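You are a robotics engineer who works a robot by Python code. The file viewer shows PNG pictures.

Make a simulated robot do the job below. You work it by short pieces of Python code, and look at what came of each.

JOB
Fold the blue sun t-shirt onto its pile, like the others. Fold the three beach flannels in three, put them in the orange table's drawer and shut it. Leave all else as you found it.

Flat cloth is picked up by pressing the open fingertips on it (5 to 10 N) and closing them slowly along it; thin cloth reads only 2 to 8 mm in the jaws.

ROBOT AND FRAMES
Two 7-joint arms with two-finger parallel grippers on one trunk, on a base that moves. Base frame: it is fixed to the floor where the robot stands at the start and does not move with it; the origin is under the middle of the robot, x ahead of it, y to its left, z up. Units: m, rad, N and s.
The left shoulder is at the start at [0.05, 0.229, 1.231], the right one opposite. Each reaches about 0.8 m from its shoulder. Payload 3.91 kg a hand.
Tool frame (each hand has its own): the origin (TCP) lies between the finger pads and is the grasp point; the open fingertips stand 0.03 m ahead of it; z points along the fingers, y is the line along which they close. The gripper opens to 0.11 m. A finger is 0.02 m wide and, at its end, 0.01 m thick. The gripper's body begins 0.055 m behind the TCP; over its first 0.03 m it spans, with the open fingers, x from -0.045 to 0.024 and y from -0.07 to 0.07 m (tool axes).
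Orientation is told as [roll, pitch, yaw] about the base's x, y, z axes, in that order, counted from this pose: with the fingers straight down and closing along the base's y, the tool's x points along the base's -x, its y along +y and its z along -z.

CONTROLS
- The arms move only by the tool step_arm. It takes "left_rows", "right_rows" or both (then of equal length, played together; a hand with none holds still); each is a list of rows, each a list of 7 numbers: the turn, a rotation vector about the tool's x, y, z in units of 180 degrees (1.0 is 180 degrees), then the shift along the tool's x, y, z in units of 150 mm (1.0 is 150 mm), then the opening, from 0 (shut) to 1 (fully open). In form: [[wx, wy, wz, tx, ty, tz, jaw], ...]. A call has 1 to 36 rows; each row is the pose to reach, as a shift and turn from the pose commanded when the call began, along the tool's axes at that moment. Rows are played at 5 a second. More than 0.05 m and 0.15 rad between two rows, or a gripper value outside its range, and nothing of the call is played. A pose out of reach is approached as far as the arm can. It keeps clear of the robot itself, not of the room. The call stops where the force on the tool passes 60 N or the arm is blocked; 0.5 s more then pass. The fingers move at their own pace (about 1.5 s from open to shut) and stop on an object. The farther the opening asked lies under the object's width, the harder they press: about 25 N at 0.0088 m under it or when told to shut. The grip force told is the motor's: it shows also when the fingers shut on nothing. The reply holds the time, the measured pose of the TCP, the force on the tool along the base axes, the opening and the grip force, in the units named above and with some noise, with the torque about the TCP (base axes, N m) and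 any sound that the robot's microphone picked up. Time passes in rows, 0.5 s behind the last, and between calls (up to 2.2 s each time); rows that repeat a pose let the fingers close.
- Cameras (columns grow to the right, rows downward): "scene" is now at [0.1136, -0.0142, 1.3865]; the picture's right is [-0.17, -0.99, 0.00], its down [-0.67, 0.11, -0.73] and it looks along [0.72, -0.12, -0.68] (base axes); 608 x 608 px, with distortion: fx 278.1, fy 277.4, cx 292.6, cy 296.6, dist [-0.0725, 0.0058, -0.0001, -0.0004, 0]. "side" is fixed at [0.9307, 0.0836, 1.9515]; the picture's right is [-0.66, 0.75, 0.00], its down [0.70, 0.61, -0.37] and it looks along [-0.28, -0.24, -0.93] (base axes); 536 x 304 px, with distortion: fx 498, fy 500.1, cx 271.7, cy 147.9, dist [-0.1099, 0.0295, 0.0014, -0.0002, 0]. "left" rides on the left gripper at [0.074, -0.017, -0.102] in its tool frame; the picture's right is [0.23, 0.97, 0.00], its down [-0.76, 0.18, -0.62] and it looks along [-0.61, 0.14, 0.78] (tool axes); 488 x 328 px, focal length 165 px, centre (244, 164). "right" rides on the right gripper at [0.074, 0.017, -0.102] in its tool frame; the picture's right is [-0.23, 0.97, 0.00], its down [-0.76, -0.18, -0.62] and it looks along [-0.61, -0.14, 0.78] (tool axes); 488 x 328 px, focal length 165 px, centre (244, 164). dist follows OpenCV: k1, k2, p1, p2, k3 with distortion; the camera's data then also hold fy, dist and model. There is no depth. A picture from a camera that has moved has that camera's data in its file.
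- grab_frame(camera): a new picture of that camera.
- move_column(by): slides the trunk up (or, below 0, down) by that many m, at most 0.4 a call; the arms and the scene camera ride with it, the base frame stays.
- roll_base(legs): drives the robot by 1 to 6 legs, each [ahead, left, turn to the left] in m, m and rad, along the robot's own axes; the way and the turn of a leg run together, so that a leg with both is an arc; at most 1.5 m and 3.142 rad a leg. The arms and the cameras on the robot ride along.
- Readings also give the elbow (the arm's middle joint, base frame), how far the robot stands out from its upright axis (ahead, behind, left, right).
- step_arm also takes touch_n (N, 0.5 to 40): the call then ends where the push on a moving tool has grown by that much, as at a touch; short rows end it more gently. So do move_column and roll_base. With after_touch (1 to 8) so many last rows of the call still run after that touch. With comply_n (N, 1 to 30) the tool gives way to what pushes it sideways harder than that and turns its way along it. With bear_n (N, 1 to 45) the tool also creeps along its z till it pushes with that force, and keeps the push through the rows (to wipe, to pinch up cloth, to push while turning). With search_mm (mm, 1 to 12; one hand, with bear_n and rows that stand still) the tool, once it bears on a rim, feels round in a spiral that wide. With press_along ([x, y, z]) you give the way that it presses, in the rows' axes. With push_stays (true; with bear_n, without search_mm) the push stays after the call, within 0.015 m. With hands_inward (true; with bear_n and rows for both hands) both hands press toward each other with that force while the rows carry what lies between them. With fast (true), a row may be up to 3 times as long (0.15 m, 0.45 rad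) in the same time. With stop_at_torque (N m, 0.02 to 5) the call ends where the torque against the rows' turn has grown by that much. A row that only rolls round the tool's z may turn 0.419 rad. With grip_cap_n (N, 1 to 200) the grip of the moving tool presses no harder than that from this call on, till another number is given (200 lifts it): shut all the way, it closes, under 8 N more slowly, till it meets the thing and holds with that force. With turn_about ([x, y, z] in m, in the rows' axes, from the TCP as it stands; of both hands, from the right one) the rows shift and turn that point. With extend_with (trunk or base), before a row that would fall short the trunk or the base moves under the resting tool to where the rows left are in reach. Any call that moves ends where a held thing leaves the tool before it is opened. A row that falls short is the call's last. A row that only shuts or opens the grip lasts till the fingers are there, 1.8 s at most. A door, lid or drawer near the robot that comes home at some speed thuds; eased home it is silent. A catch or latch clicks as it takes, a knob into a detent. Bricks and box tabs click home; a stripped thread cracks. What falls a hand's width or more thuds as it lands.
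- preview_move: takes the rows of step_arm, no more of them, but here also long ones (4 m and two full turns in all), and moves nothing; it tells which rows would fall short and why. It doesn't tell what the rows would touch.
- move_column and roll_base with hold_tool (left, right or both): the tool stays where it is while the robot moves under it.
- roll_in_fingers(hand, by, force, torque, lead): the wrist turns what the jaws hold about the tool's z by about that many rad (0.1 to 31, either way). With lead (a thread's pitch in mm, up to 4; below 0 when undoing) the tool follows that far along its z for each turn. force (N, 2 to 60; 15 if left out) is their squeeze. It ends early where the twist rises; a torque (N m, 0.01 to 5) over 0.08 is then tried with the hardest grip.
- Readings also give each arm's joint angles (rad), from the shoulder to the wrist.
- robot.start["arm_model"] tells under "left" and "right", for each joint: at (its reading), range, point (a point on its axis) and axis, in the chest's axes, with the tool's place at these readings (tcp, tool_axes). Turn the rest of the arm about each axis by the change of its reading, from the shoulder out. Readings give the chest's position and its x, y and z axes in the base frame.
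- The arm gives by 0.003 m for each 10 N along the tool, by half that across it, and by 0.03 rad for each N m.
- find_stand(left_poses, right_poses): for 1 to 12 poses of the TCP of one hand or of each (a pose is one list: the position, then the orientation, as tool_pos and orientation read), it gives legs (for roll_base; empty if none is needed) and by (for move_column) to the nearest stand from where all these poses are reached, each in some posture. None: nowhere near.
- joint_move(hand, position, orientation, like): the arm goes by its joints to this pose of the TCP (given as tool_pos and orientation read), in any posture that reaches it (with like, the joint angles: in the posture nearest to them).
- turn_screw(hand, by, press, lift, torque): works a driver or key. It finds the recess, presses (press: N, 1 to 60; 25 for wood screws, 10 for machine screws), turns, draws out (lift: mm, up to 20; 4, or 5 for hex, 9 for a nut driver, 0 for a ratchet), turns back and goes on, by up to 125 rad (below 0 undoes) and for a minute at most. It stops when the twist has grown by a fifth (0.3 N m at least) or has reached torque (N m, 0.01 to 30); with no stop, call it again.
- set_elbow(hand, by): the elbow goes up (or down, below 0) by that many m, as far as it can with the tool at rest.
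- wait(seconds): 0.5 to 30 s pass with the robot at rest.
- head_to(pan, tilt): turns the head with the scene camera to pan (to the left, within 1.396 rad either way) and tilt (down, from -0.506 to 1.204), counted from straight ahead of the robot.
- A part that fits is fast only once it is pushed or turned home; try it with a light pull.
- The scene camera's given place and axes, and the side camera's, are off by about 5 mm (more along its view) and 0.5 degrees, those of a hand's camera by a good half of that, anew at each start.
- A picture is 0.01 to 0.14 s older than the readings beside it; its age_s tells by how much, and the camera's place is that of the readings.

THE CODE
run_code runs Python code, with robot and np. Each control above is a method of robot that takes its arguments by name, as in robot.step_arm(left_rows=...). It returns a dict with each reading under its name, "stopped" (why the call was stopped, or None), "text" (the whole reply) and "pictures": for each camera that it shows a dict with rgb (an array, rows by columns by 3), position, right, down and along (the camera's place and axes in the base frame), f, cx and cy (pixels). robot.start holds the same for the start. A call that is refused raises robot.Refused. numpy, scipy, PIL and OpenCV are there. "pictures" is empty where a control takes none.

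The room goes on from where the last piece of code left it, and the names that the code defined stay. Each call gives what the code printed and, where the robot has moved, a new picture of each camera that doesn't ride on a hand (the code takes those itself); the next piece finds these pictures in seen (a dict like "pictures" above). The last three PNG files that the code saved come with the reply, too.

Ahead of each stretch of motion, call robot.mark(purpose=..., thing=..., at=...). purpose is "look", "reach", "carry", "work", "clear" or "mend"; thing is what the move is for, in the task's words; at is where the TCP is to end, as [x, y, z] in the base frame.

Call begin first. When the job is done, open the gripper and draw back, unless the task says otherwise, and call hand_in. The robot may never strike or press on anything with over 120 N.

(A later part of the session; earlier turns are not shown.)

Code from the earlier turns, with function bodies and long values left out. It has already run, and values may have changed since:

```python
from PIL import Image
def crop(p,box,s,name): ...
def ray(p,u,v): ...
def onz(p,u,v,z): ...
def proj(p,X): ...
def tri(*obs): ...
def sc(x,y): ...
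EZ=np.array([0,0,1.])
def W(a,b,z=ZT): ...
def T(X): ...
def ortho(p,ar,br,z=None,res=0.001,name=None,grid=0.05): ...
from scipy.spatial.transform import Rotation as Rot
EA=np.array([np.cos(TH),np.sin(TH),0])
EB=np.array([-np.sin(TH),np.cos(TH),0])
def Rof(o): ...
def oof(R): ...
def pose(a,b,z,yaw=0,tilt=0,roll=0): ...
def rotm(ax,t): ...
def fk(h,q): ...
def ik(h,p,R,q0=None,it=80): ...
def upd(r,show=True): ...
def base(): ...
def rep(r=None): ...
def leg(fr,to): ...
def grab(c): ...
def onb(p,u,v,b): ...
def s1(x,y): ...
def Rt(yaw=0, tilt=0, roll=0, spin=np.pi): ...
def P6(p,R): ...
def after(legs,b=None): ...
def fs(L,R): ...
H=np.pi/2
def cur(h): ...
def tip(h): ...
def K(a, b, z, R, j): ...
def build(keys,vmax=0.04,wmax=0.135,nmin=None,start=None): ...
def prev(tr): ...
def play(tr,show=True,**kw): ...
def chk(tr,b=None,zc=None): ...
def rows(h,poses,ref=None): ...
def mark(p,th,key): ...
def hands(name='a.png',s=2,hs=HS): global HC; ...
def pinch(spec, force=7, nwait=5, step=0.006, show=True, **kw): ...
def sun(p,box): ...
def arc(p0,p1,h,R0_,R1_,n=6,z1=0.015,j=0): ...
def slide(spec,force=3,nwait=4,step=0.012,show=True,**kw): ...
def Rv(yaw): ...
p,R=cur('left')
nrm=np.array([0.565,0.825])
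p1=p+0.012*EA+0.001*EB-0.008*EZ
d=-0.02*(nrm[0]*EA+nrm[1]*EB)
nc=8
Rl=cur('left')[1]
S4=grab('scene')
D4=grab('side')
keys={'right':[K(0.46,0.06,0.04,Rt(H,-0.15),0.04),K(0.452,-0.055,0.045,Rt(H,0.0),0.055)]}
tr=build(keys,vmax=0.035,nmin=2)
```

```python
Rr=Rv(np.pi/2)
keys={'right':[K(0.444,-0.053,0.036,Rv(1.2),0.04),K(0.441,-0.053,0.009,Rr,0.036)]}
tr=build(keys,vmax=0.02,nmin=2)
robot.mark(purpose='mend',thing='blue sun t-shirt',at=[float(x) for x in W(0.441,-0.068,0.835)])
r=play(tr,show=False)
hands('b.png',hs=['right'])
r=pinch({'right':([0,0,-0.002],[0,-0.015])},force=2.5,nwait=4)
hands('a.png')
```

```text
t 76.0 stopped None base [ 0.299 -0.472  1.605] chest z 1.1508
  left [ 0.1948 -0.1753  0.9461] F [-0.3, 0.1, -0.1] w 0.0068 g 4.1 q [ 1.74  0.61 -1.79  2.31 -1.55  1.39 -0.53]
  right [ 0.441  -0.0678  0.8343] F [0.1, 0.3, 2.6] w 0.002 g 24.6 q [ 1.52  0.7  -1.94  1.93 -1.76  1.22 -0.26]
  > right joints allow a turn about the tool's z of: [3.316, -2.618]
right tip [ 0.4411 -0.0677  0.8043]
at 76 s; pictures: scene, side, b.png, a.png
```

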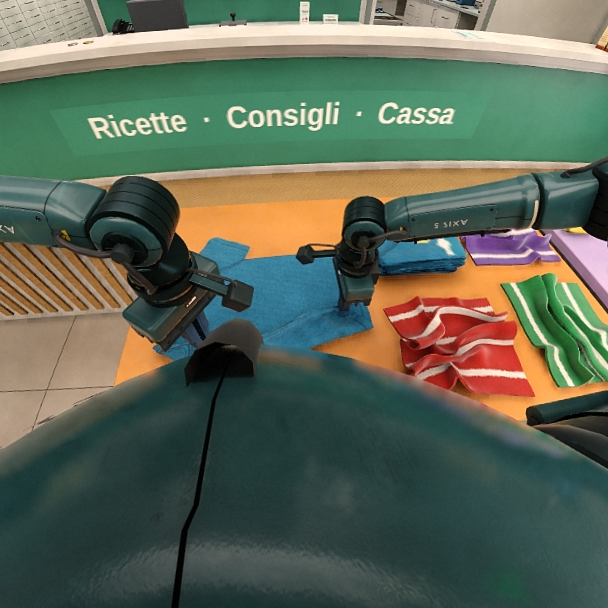

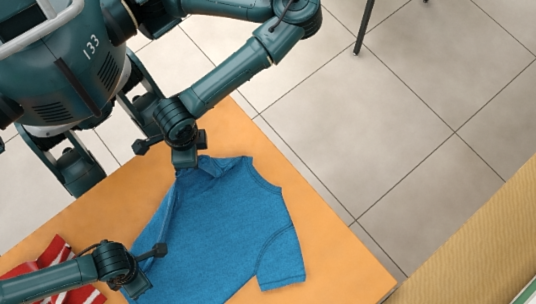

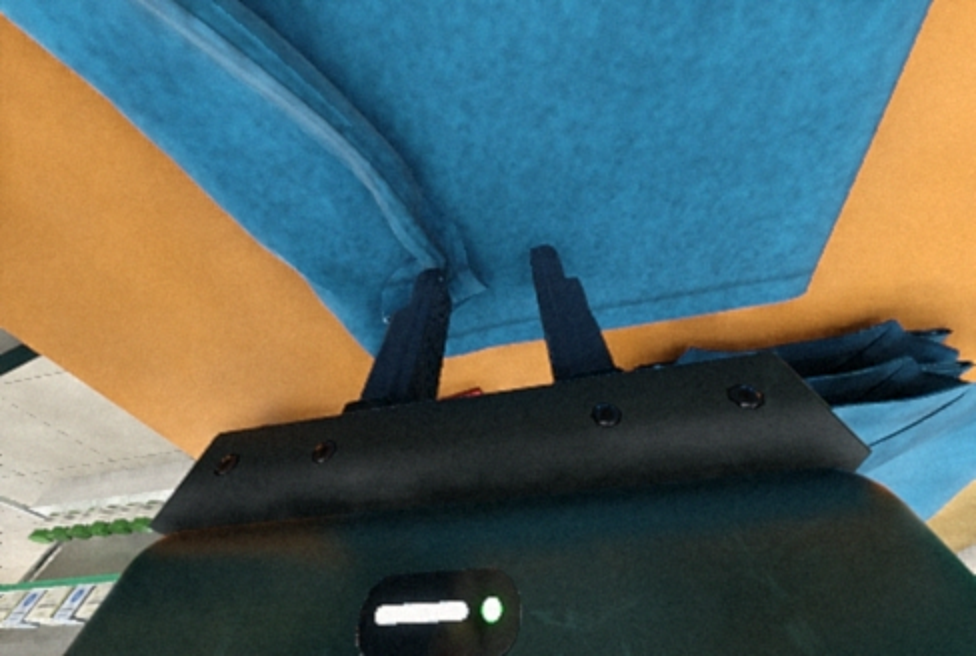

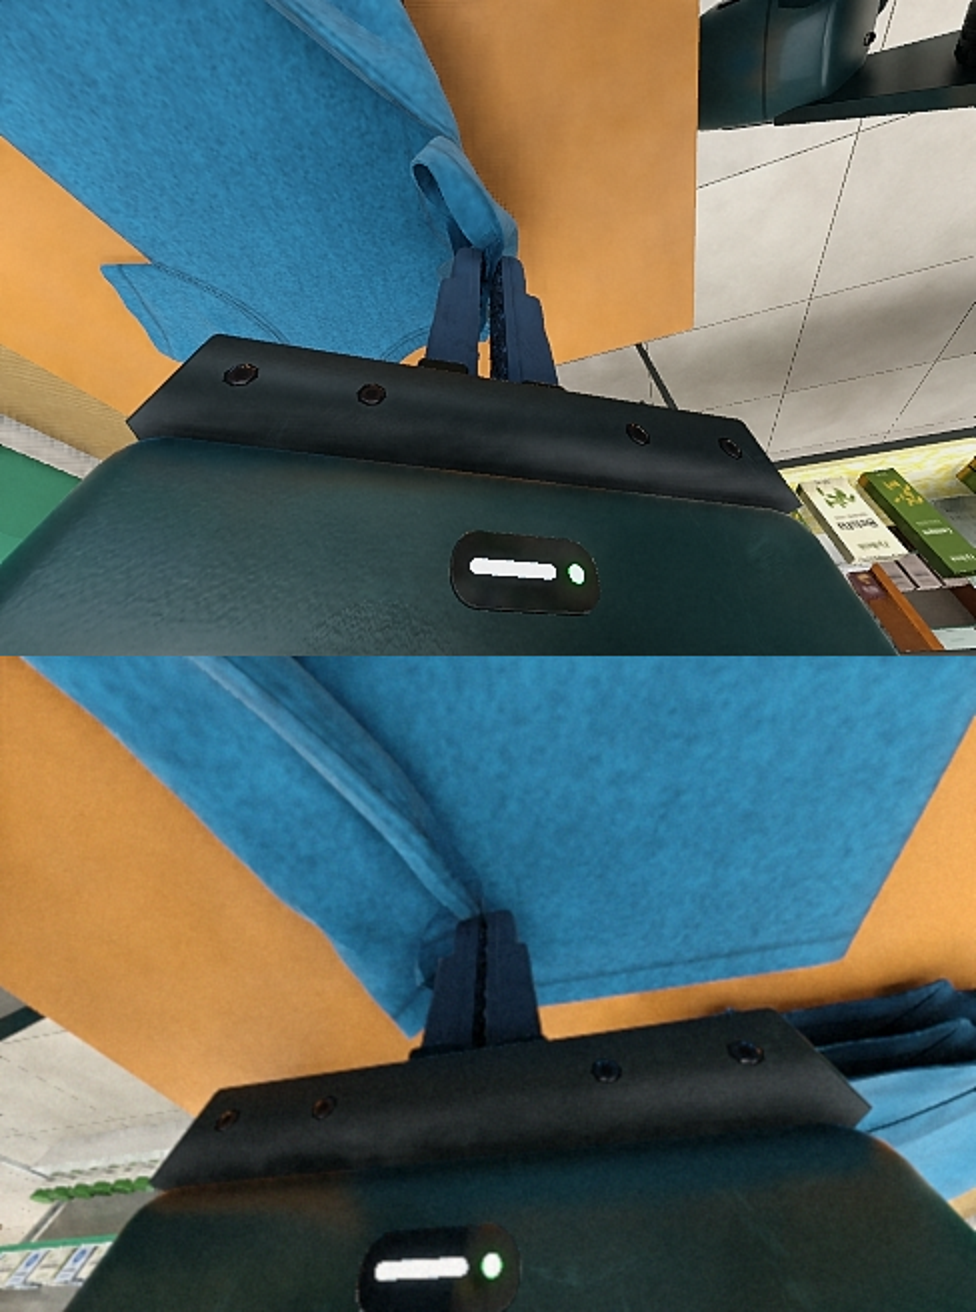

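```python
keys={'right':[K(0.447,-0.078,0.03,Rr,0),K(0.47,-0.12,0.066,Rr,0),K(0.484,-0.168,0.06,Rr,0)],
      'left':[K(0.194,-0.175,0.113,Rl,0),K(0.192,-0.175,0.115,Rl,0),K(0.19,-0.178,0.115,Rl,0)]}
tr=build(keys,vmax=0.025,nmin=2);prev(tr)
mark('mend','blue sun t-shirt',keys['right'][-1])
r=play(tr)
def views(br=(-0.25,0.25),ar=(-0.02,0.55),z=0.808,res=0.0006):
    global S4,D4
    S4=grab('scene');D4=grab('side')
    a=ortho(S4,ar,br,res=res,z=z);b=ortho(D4,ar,br,res=res,z=z)
    Image.fromarray(np.hstack([a,b])).save('v.png')
hands('a.png');views(res=0.0007)
```

```text
8 rows: every row is in reach
t 78.0 stopped None base [ 0.299 -0.472  1.605] chest z 1.149
  left [ 0.1905 -0.1781  0.9481] F [0.1, 0.1, -0.3] w 0.0068 g 4.4 q [ 1.75  0.64 -1.79  2.32 -1.54  1.39 -0.54]
  right [ 0.4843 -0.168   0.8931] F [-0.2, 0.0, -0.1] w 0.002 g 24.9 q [ 1.65  0.98 -1.94  2.39 -1.76  1.34 -0.12]
  > left joints allow a turn about the tool's z of: [2.443, -3.491] | right joints allow a turn about the tool's z of: [3.142, -2.793]
at 78 s; pictures: scene, side, a.png, v.png
```

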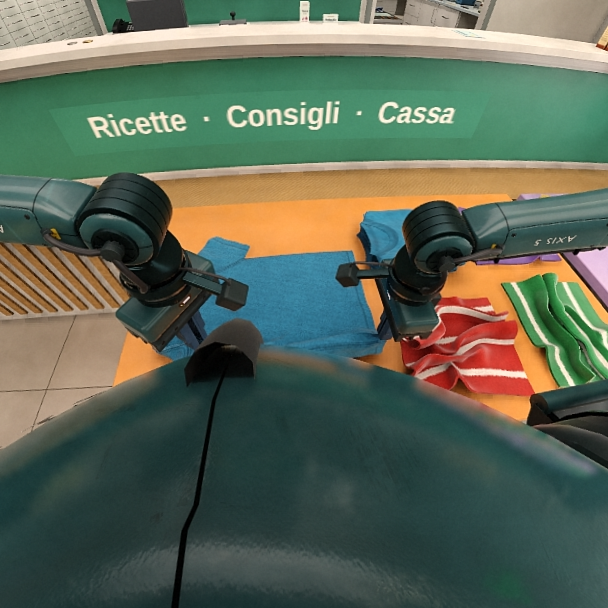

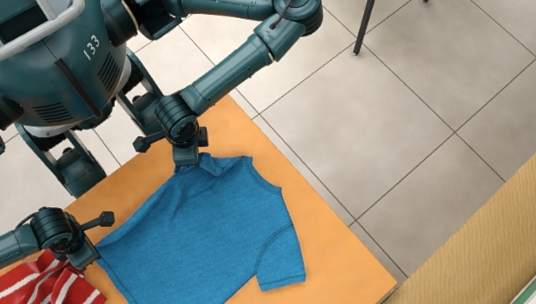

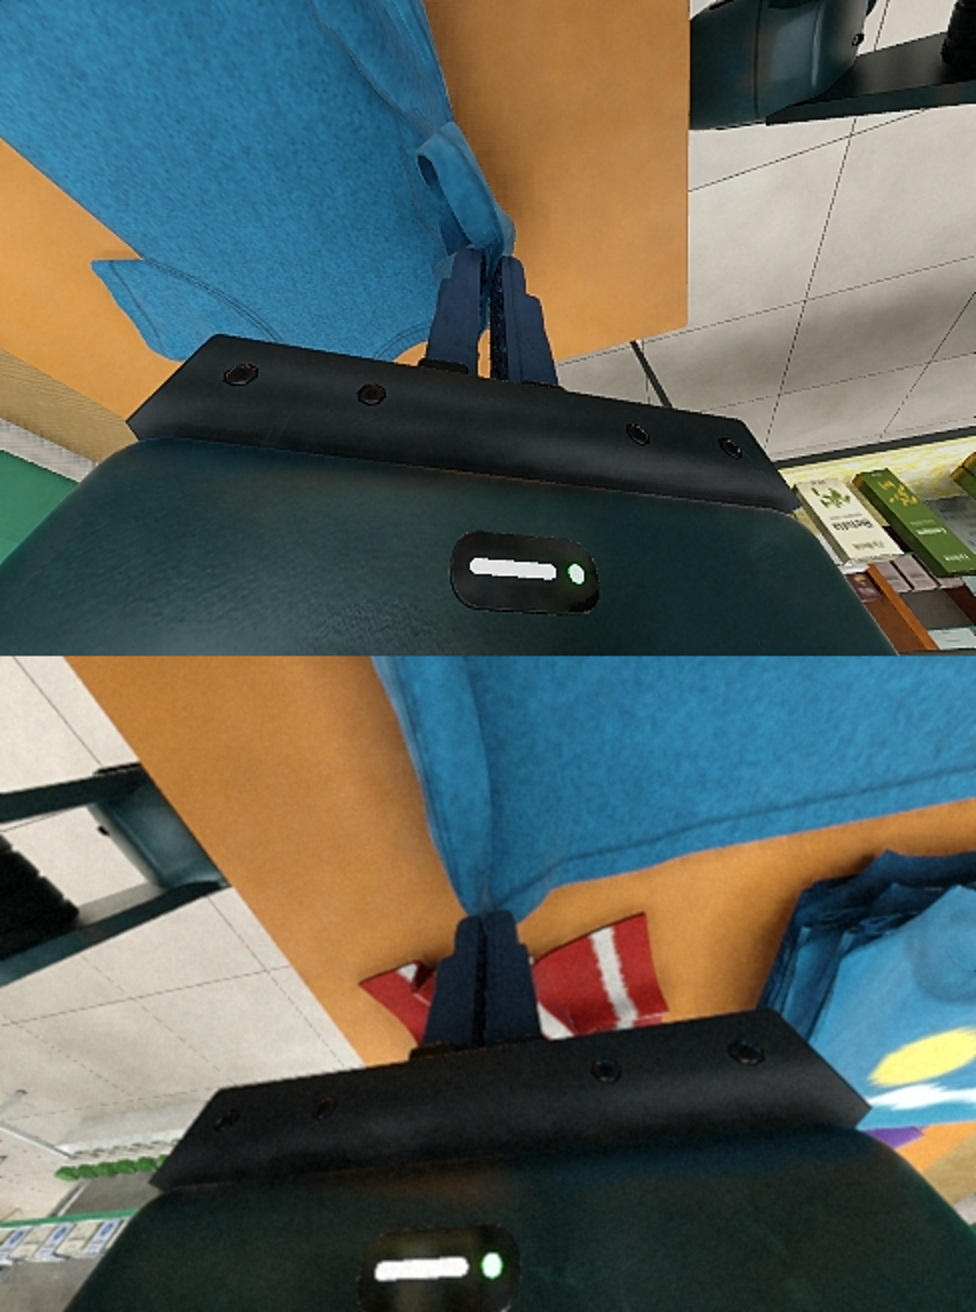

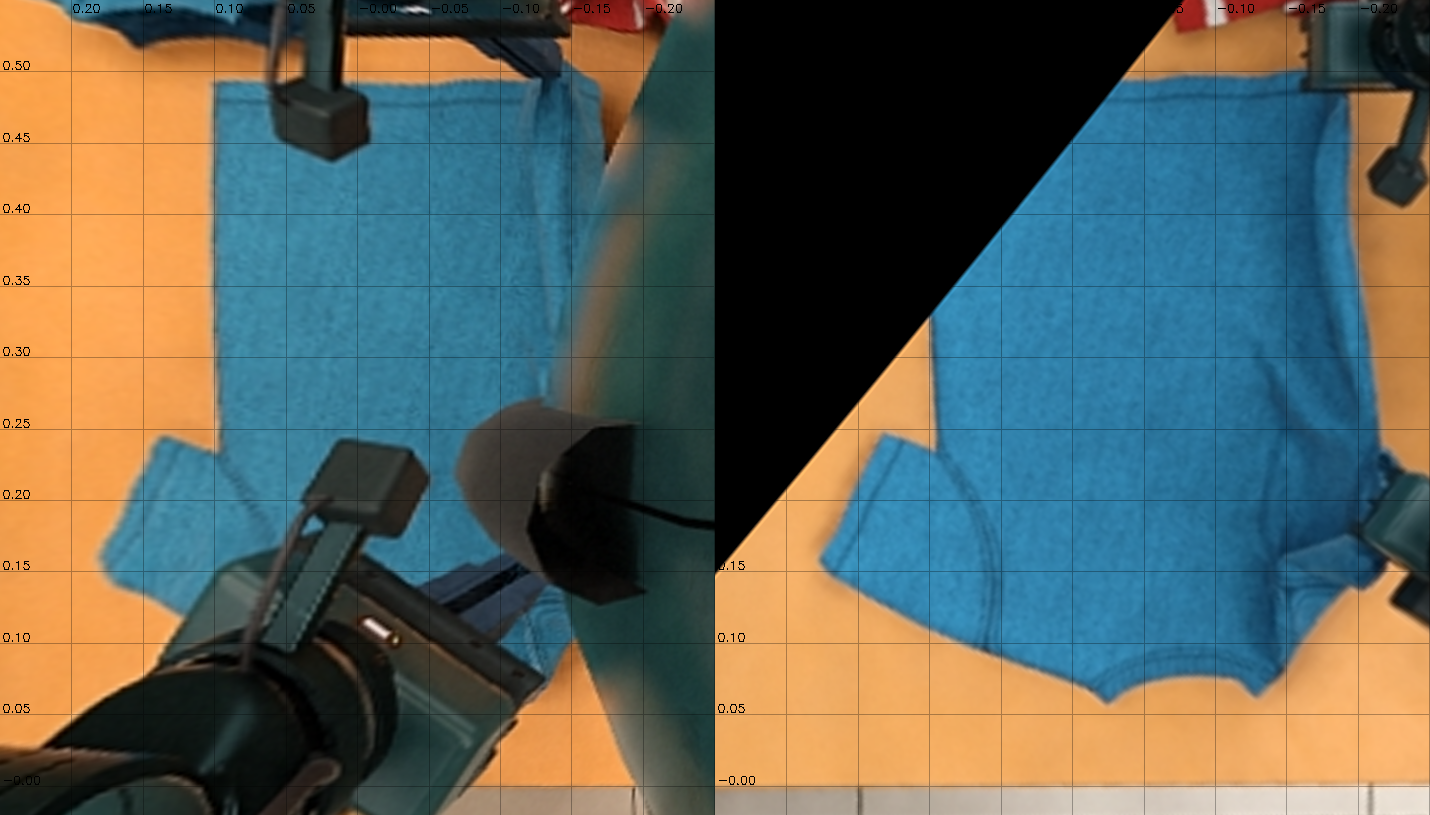

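```python
keys={'left':[K(0.188,-0.205,0.098,Rl,0),K(0.19,-0.155,0.108,Rl,0),K(0.191,-0.085,0.082,Rl,0),K(0.192,-0.046,0.014,Rl,0)],
      'right':[K(0.484,-0.172,0.057,Rr,0),K(0.484,-0.145,0.06,Rr,0),K(0.484,-0.108,0.044,Rr,0),K(0.484,-0.088,0.011,Rr,0)]}
tr=build(keys,vmax=0.025,nmin=2);prev(tr)
mark('work','blue sun t-shirt',keys['left'][-1])
r=play(tr)
hands('a.png');views(res=0.0007)
```

```text
12 rows: every row is in reach
t 81.2 stopped None base [ 0.299 -0.472  1.605] chest z 1.1503
  left [ 0.192  -0.045   0.8483] F [0.0, 0.1, -0.2] w 0.0068 g 4.2 q [ 1.55  0.5  -1.9   1.76 -1.66  1.24 -0.93]
  right [ 0.4841 -0.0881  0.8451] F [-0.2, 0.1, -0.2] w 0.002 g 24.3 q [ 1.56  0.87 -1.96  2.06 -1.77  1.22 -0.31]
  > left joints allow a turn about the tool's z of: [1.92, -4.014] | right joints allow a turn about the tool's z of: [3.316, -2.618]
at 81 s; pictures: scene, side, a.png, v.png
```

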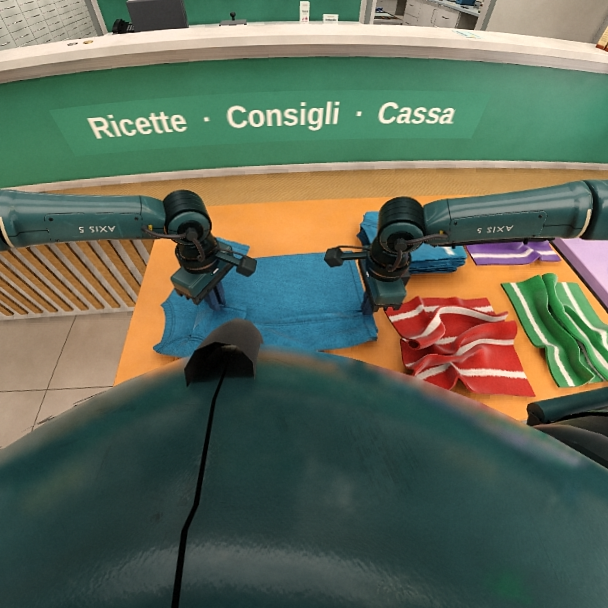

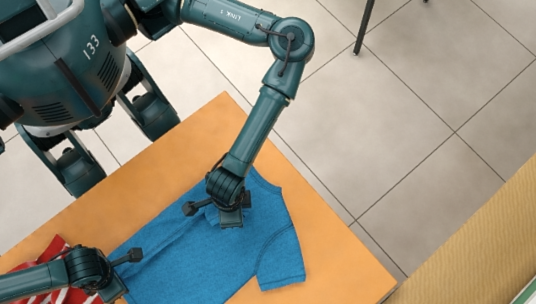

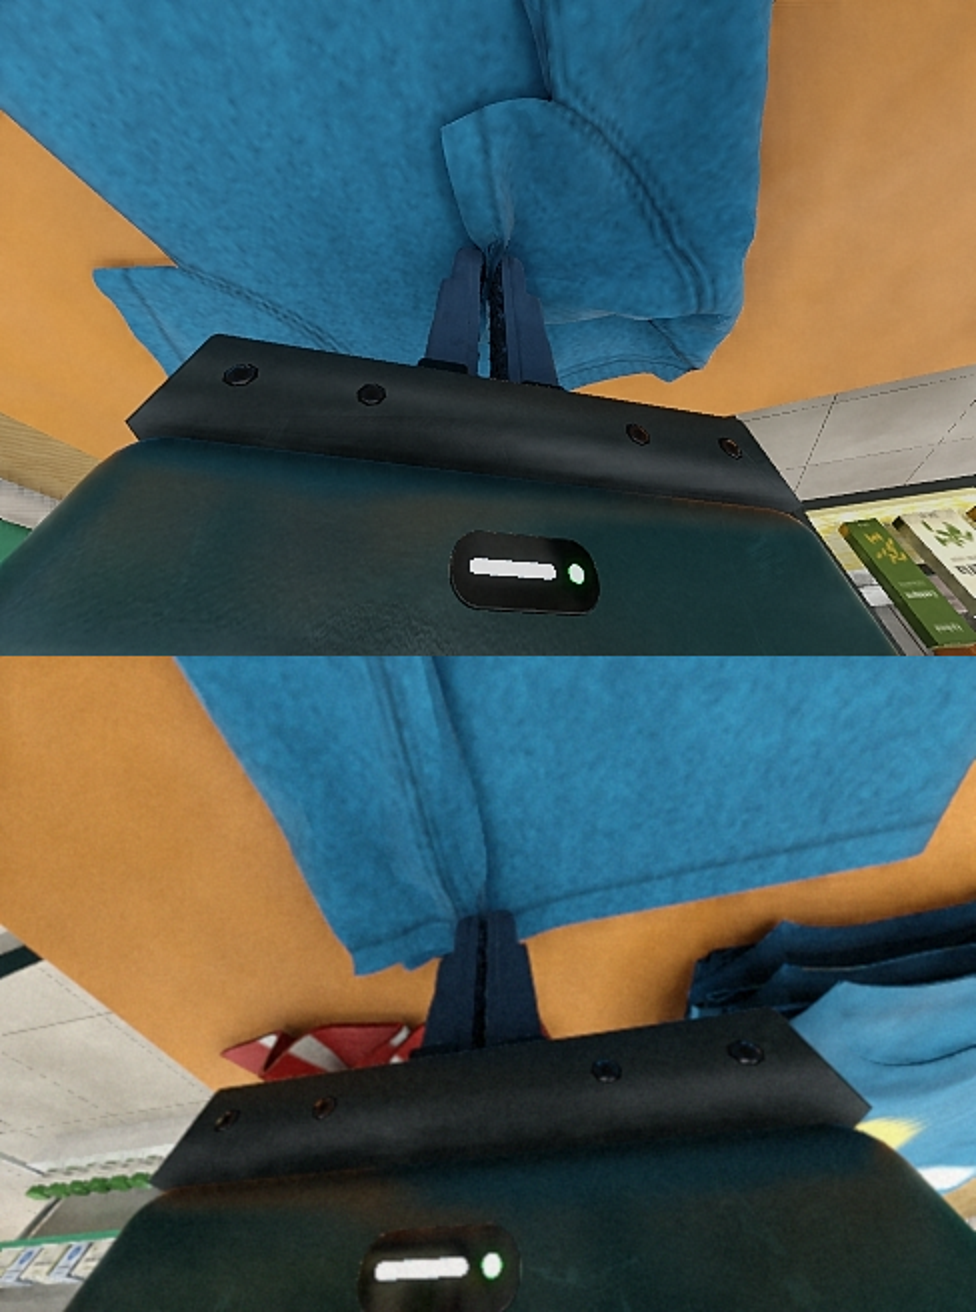

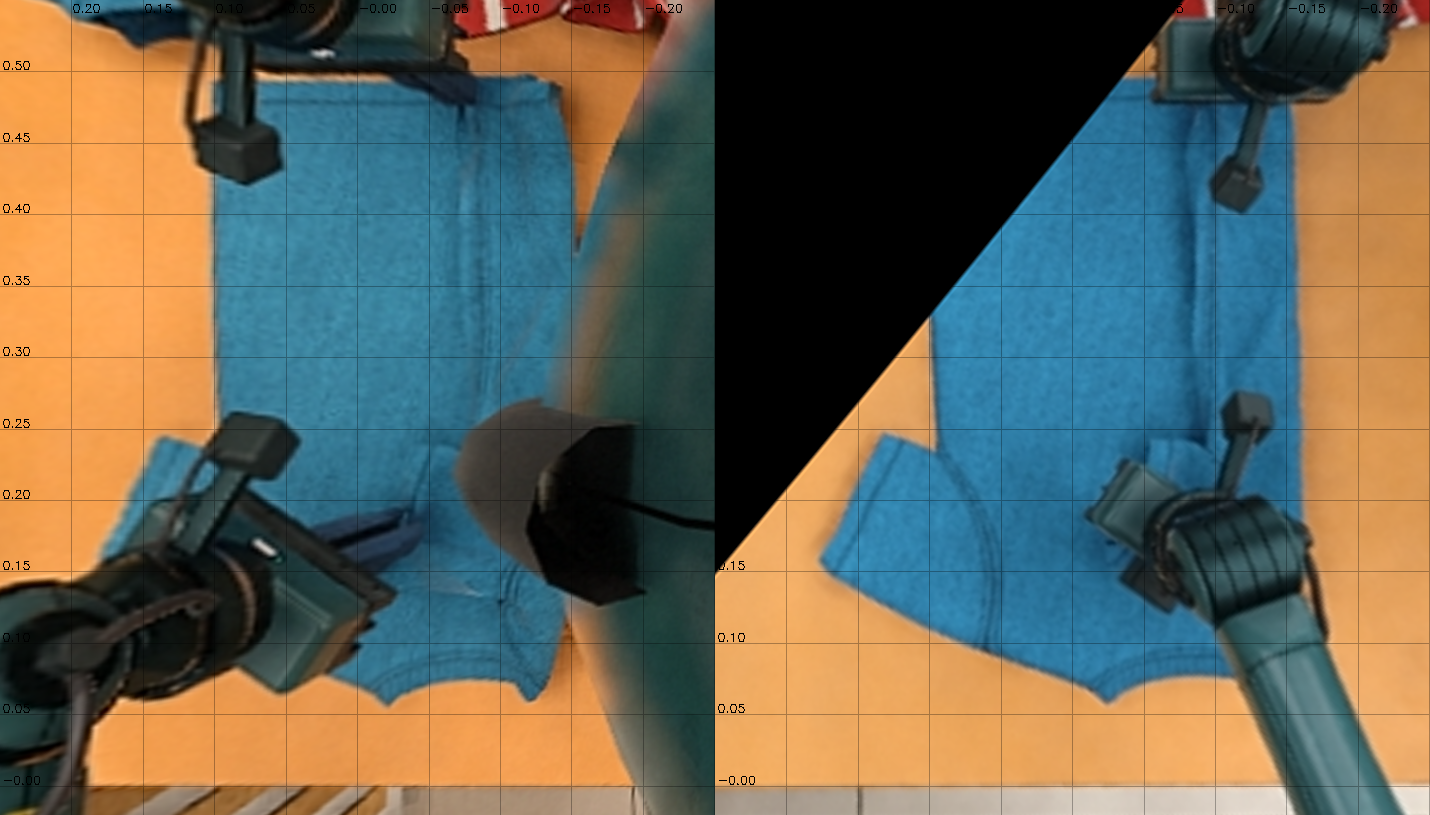

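```python
RlF=Rv(-np.pi/2-0.45)
keys={'left':[K(0.197,-0.037,0.016,Rl,0.03),K(0.197,-0.025,0.05,Rl,0.032),K(0.19,0.095,0.055,RlF,0.03),K(0.188,0.132,0.013,RlF,0.03)],
      'right':[K(0.484,-0.08,0.013,Rr,0.025),K(0.483,-0.07,0.045,Rr,0.03),K(0.48,0.05,0.05,Rr,0.03),K(0.478,0.08,0.01,Rr,0.03)]}
tr=build(keys,vmax=0.035,nmin=[3,2,2,3]);prev(tr)
mark('reach','blue sun t-shirt',keys['left'][-1])
r=play(tr)
hands('a.png');views(res=0.0007)
```

```text
12 rows: every row is in reach
t 84.1 stopped None base [ 0.299 -0.472  1.605] chest z 1.1507
  left [0.1876 0.1311 0.8472] F [0.0, -0.1, 0.1] w 0.0313 g 0.1 q [ 1.44  0.11 -1.78  0.71 -1.48  1.33 -1.45]
  right [0.4771 0.0806 0.8435] F [-0.2, 0.0, -0.1] w 0.0309 g 0.1 q [ 1.5   0.54 -1.85  1.28 -1.54  1.25 -0.79]
  > left joints allow a turn about the tool's z of: [1.571, -4.363] | right joints allow a turn about the tool's z of: [3.84, -2.094]
at 84 s; pictures: scene, side, a.png, v.png
```

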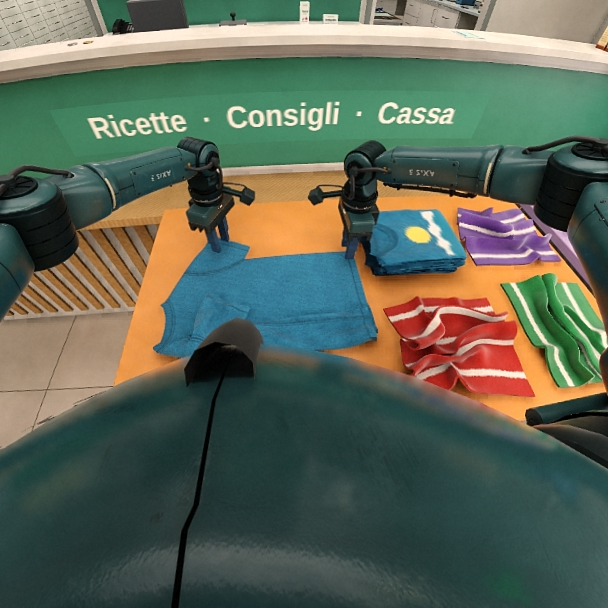

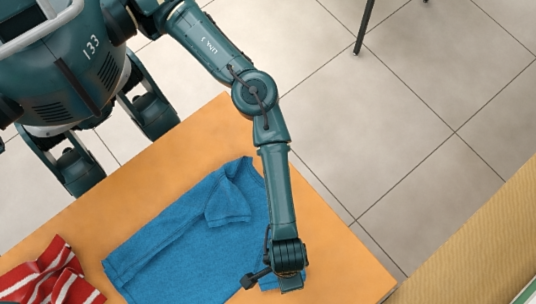

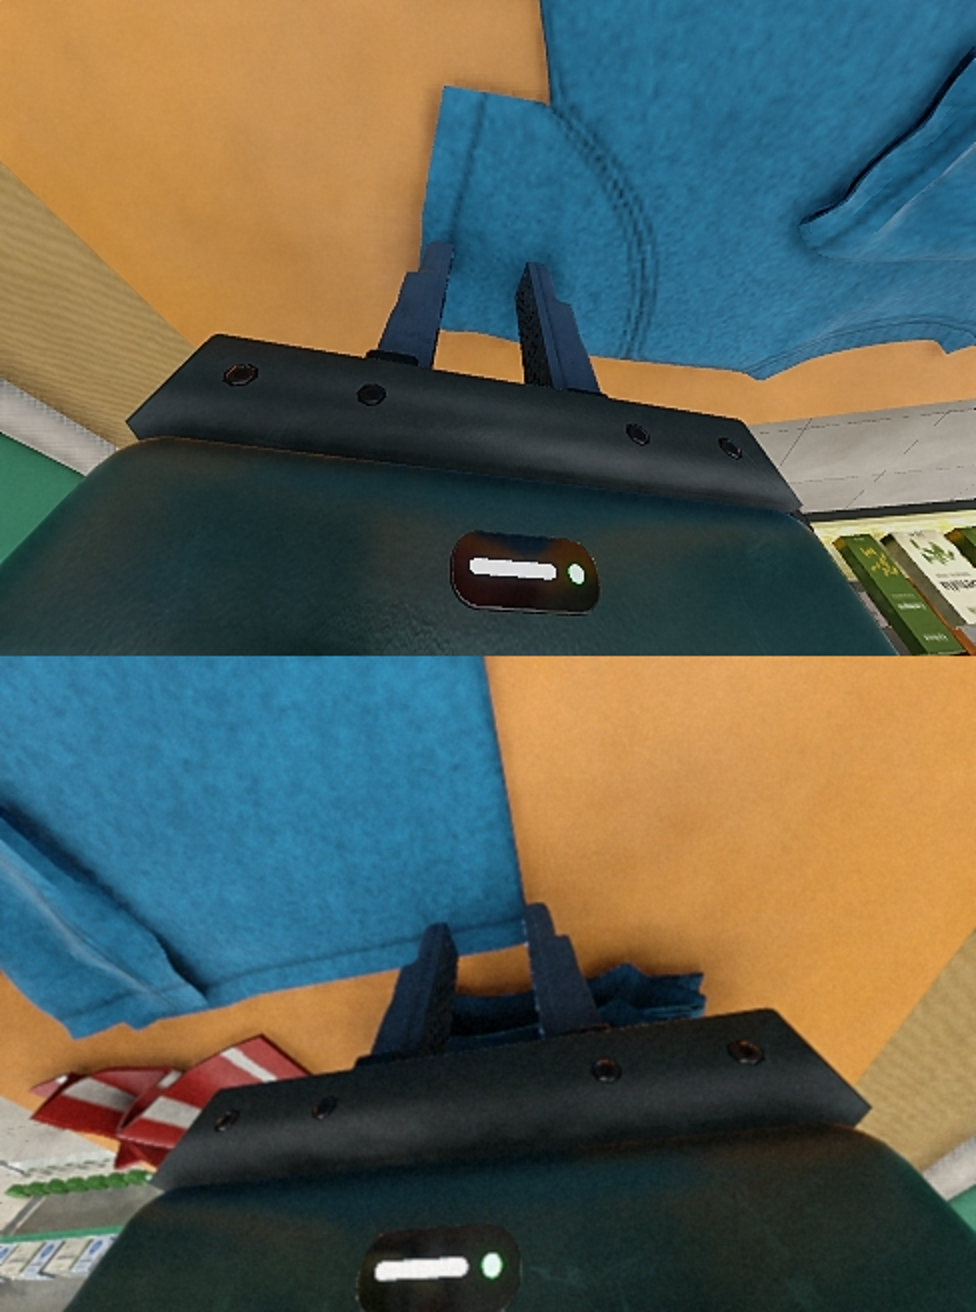

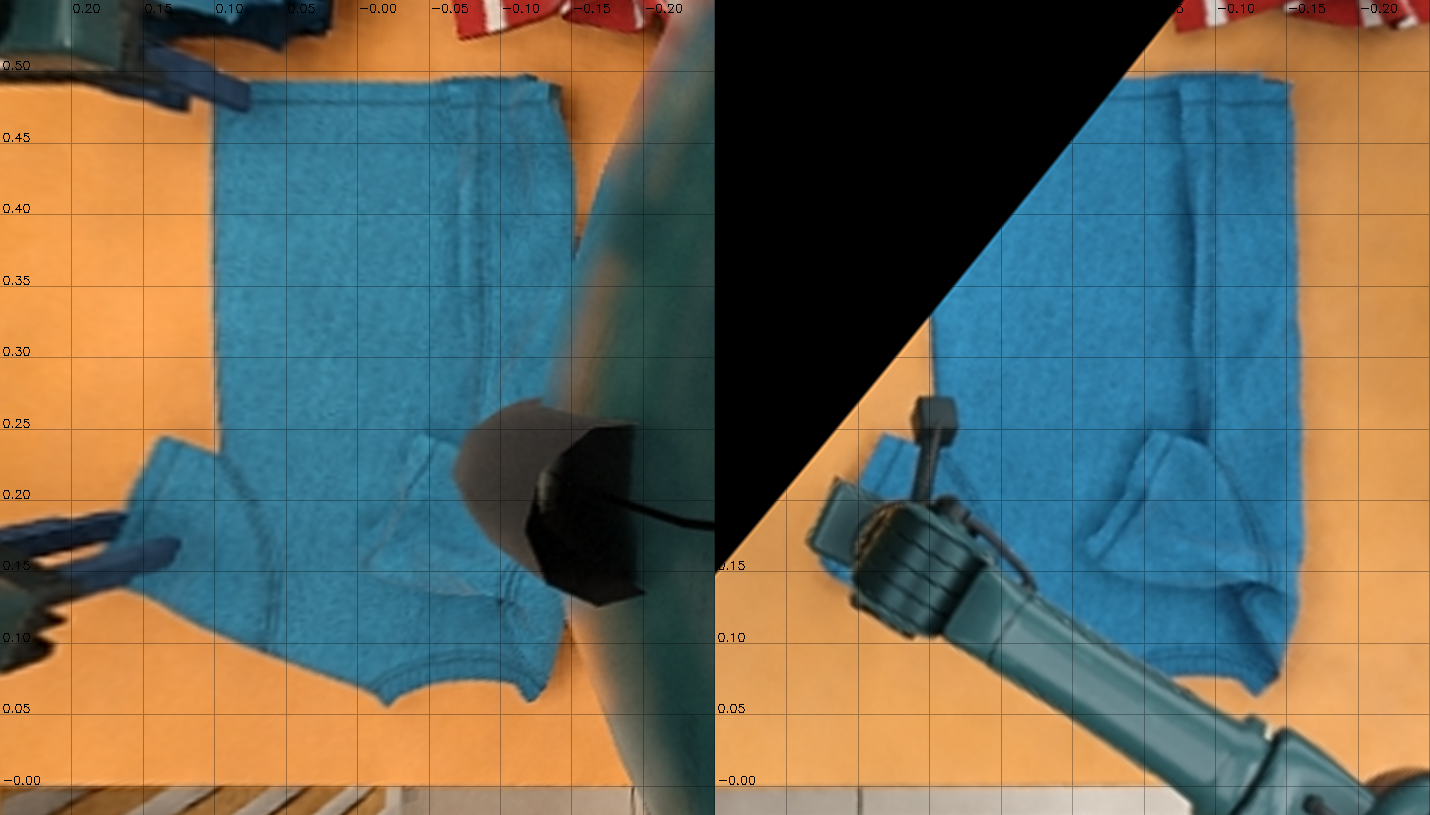

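```python
def pinch2(spec,force=6,nwait=4,step=0.006,show=True,**kw):
    # spec: hand -> (pre shift [a,b,z], opening at touch, shift while closing [a,b])
    nc=int(np.ceil(max(s[1] for s in spec.values())/step));tr={}
    for h,(pre,j,sh) in spec.items():
        p,R=cur(h);p0=p+pre[0]*EA+pre[1]*EB;p1=p0+pre[2]*EZ;d=sh[0]*EA+sh[1]*EB
        k=max(1,int(round(j/step)))
        tr[h]=[(p0+0.4*pre[2]*EZ,R,j)]+[(p1,R,j)]*nwait+[(p1+d*min(1,i/k),R,j*max(0,1-i/k)) for i in range(1,nc+1)]+[(p1+d,R,0)]
    r=play(tr,show=show,bear_n=force,**kw)
    for h in spec: print(h,'tip',tip(h).round(4))
    return r
robot.mark(purpose='reach',thing='blue sun t-shirt',at=[float(x) for x in W(0.182,0.121,0.833)])
r=pinch2({'left':([0,0.002,-0.008],0.028,[-0.005,-0.011]),'right':([0,-0.001,-0.006],0.023,[0,-0.009])})
hands('a.png')
def Rx(t,R): return Rot.from_rotvec(EA*t).as_matrix()@R   # t>0: fingers lean toward +b
print((Rx(0.5,Rr)[:,2]@EB))
keys={'left':arc(tip('left'),(0.19,-0.08),0.088,cur('left')[1],Rx(0.65,Rv(-np.pi/2+0.5)),z1=0.02),
      'right':arc(tip('right'),(0.481,-0.018),0.038,cur('right')[1],Rx(0.75,Rr),z1=0.016)}
tr=build(keys,vmax=0.03,nmin=2);prev(tr);chk(tr)
```

```text
t 86.6 stopped None base [ 0.299 -0.472  1.605] chest z 1.1507
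  left [0.1832 0.1233 0.8327] F [0.9, 1.4, 5.4] w 0.0058 g 3.5 q [ 1.43  0.15 -1.79  0.78 -1.5   1.3  -1.41]
  right [0.4768 0.071  0.8279] F [0.0, 1.8, 5.2] w 0.0 g 15.2 q [ 1.48  0.55 -1.86  1.31 -1.57  1.22 -0.77]
  > left joints allow a turn about the tool's z of: [1.571, -4.363] | right joints allow a turn about the tool's z of: [3.665, -2.094]
left tip [0.1832 0.1234 0.8027]
right tip [0.4769 0.0711 0.7979]
0.479425538604203
12 rows: every row is in reach
left err 0.0001 at 0 wrist dist 0.284 0.557 
  qmin [ 1.41  0.24 -2.02  0.98 -2.68  1.17 -1.23] qmax [ 1.69  0.65 -1.79  2.31 -1.53  1.47  0.85]
right err 0.0173 at 11 wrist dist 0.302 0.486 
  qmin [ 1.46  0.6  -2.53  1.43 -2.73  1.11 -0.69] qmax [ 1.84  0.91 -1.87  2.24 -1.62  1.21  0.61]
at 87 s; pictures: scene, side, a.png
```

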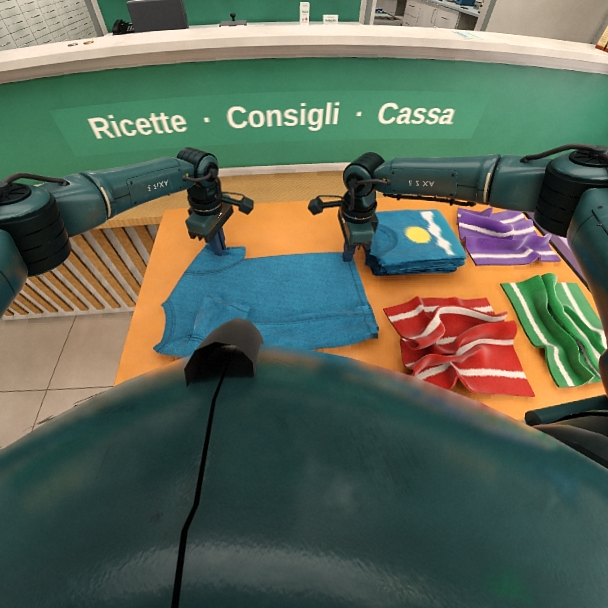

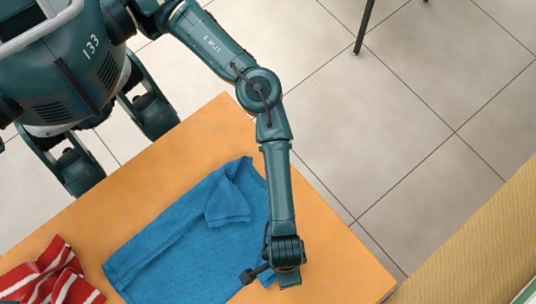

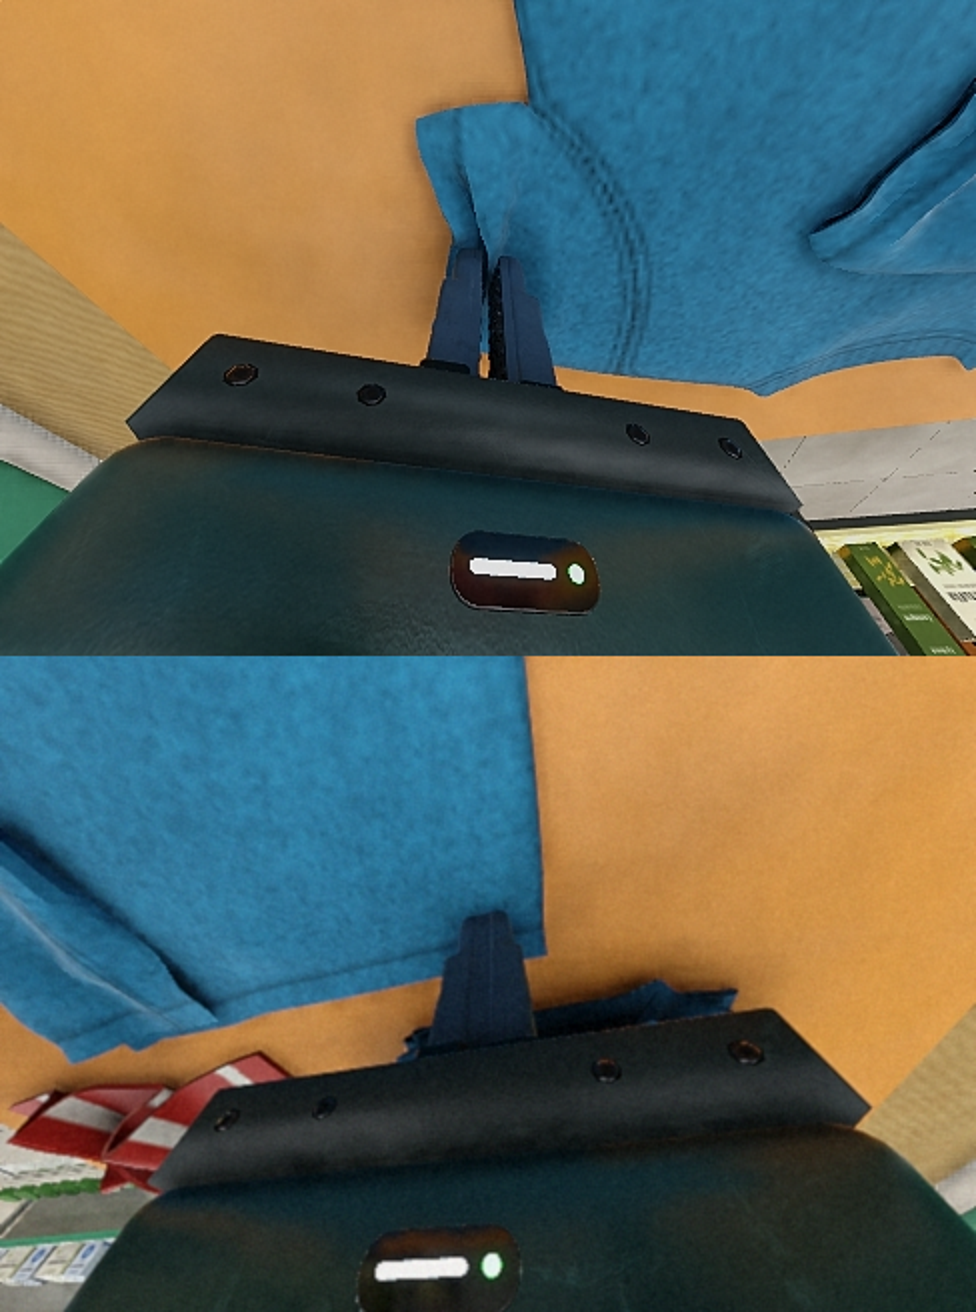

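```python
robot.mark(purpose='mend',thing='blue sun t-shirt',at=[float(x) for x in W(0.477,0.058,0.828)])
tr=build({'right':[K(0.477,0.071,0.003,Rr,0.006),K(0.477,0.070,0.003,Rr,0.036)]},nmin=[2,3])
r=play(tr,show=False)
r=pinch2({'right':([0,0,-0.004],0.036,[0,-0.012])},force=8)
hands('a.png')
```

```text
t 91.0 stopped None base [ 0.299 -0.472  1.605] chest z 1.1507
  left [0.183  0.1228 0.8328] F [0.1, 0.6, 5.3] w 0.0058 g 3.3 q [ 1.43  0.15 -1.79  0.78 -1.5   1.3  -1.41]
  right [0.4766 0.0586 0.8281] F [0.3, 2.1, 6.6] w 0.0041 g 23.7 q [ 1.48  0.58 -1.86  1.38 -1.58  1.22 -0.72]
  > right joints allow a turn about the tool's z of: [3.665, -2.269]
right tip [0.4764 0.0587 0.7981]
at 91 s; pictures: scene, side, a.png
```

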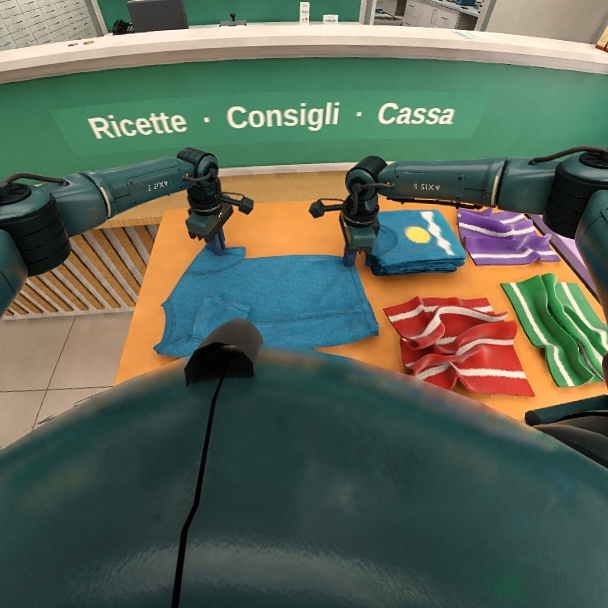

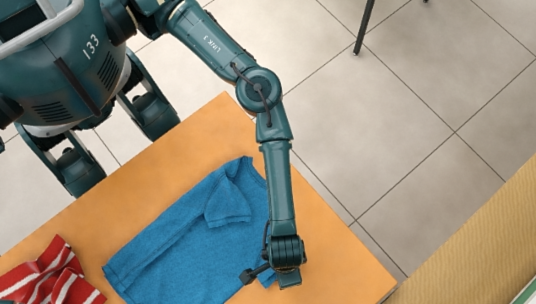

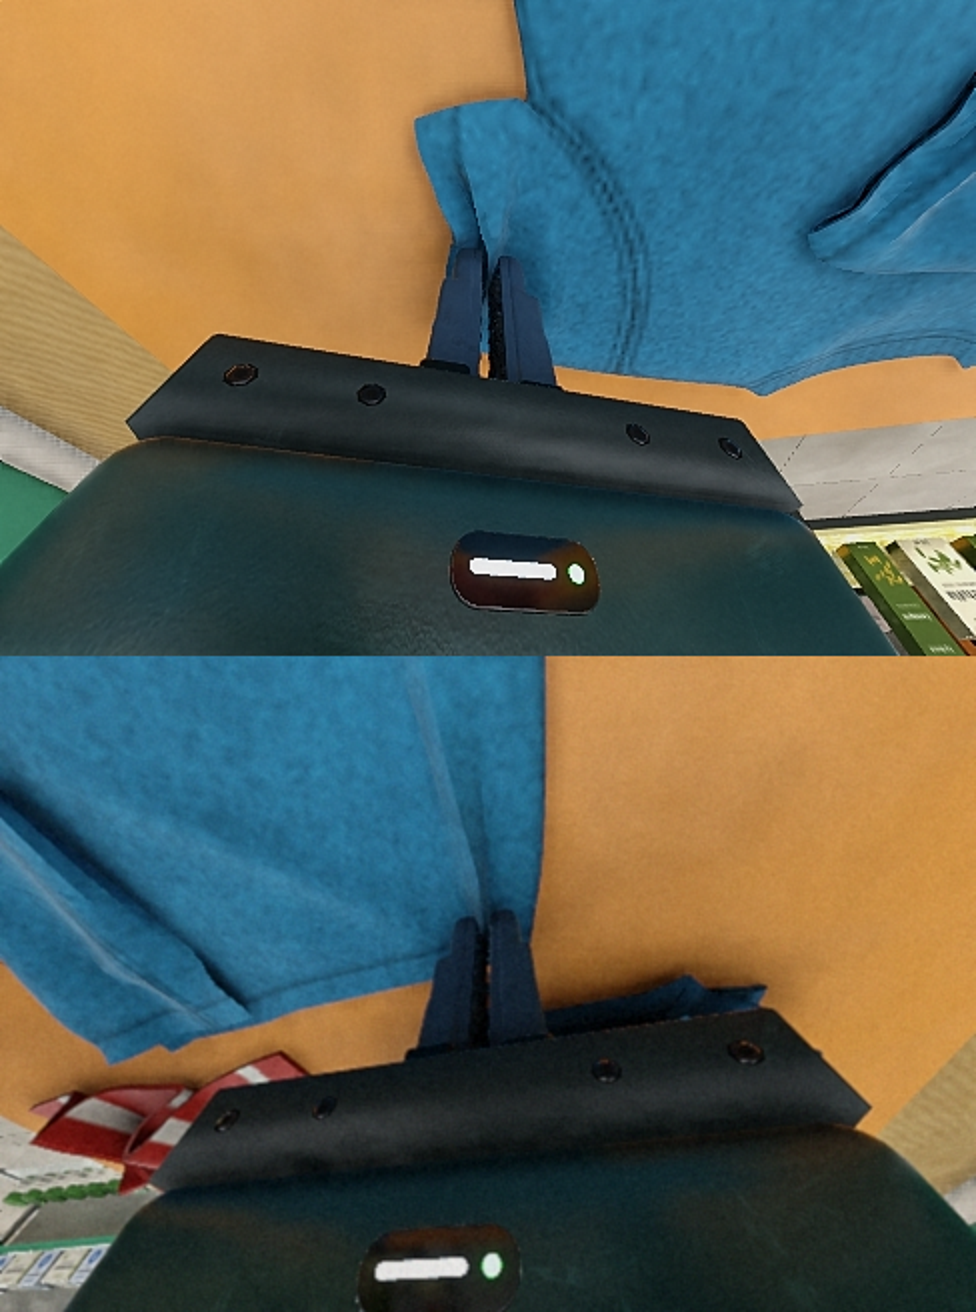

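```python
keys={'left':arc(tip('left'),(0.19,-0.078),0.088,cur('left')[1],Rx(0.65,Rv(-np.pi/2+0.5)),z1=0.02),
      'right':arc(tip('right'),(0.481,-0.008),0.028,cur('right')[1],Rx(0.75,Rr),z1=0.012)}
tr=build(keys,vmax=0.03,nmin=2);prev(tr)
mark('work','blue sun t-shirt',keys['left'][-1])
r=play(tr)
hands('a.png');views(res=0.0007)
```

```text
12 rows: every row is in reach
t 94.5 stopped None base [ 0.299 -0.472  1.605] chest z 1.1505
  left [ 0.1893 -0.0962  0.8475] F [0.0, 0.3, 0.4] w 0.0037 g 25.0 q [ 1.36  0.6  -1.98  2.28 -2.7   1.46  0.81]
  right [ 0.4808 -0.03    0.8338] F [-0.4, 0.5, 0.1] w 0.0041 g 23.7 q [ 1.42  0.86 -2.08  2.19 -2.86  1.22  0.25]
  > left joints allow a turn about the tool's z of: [4.363, -2.443] | right joints allow a turn about the tool's z of: [2.793, -3.665]
at 95 s; pictures: scene, side, a.png, v.png
```

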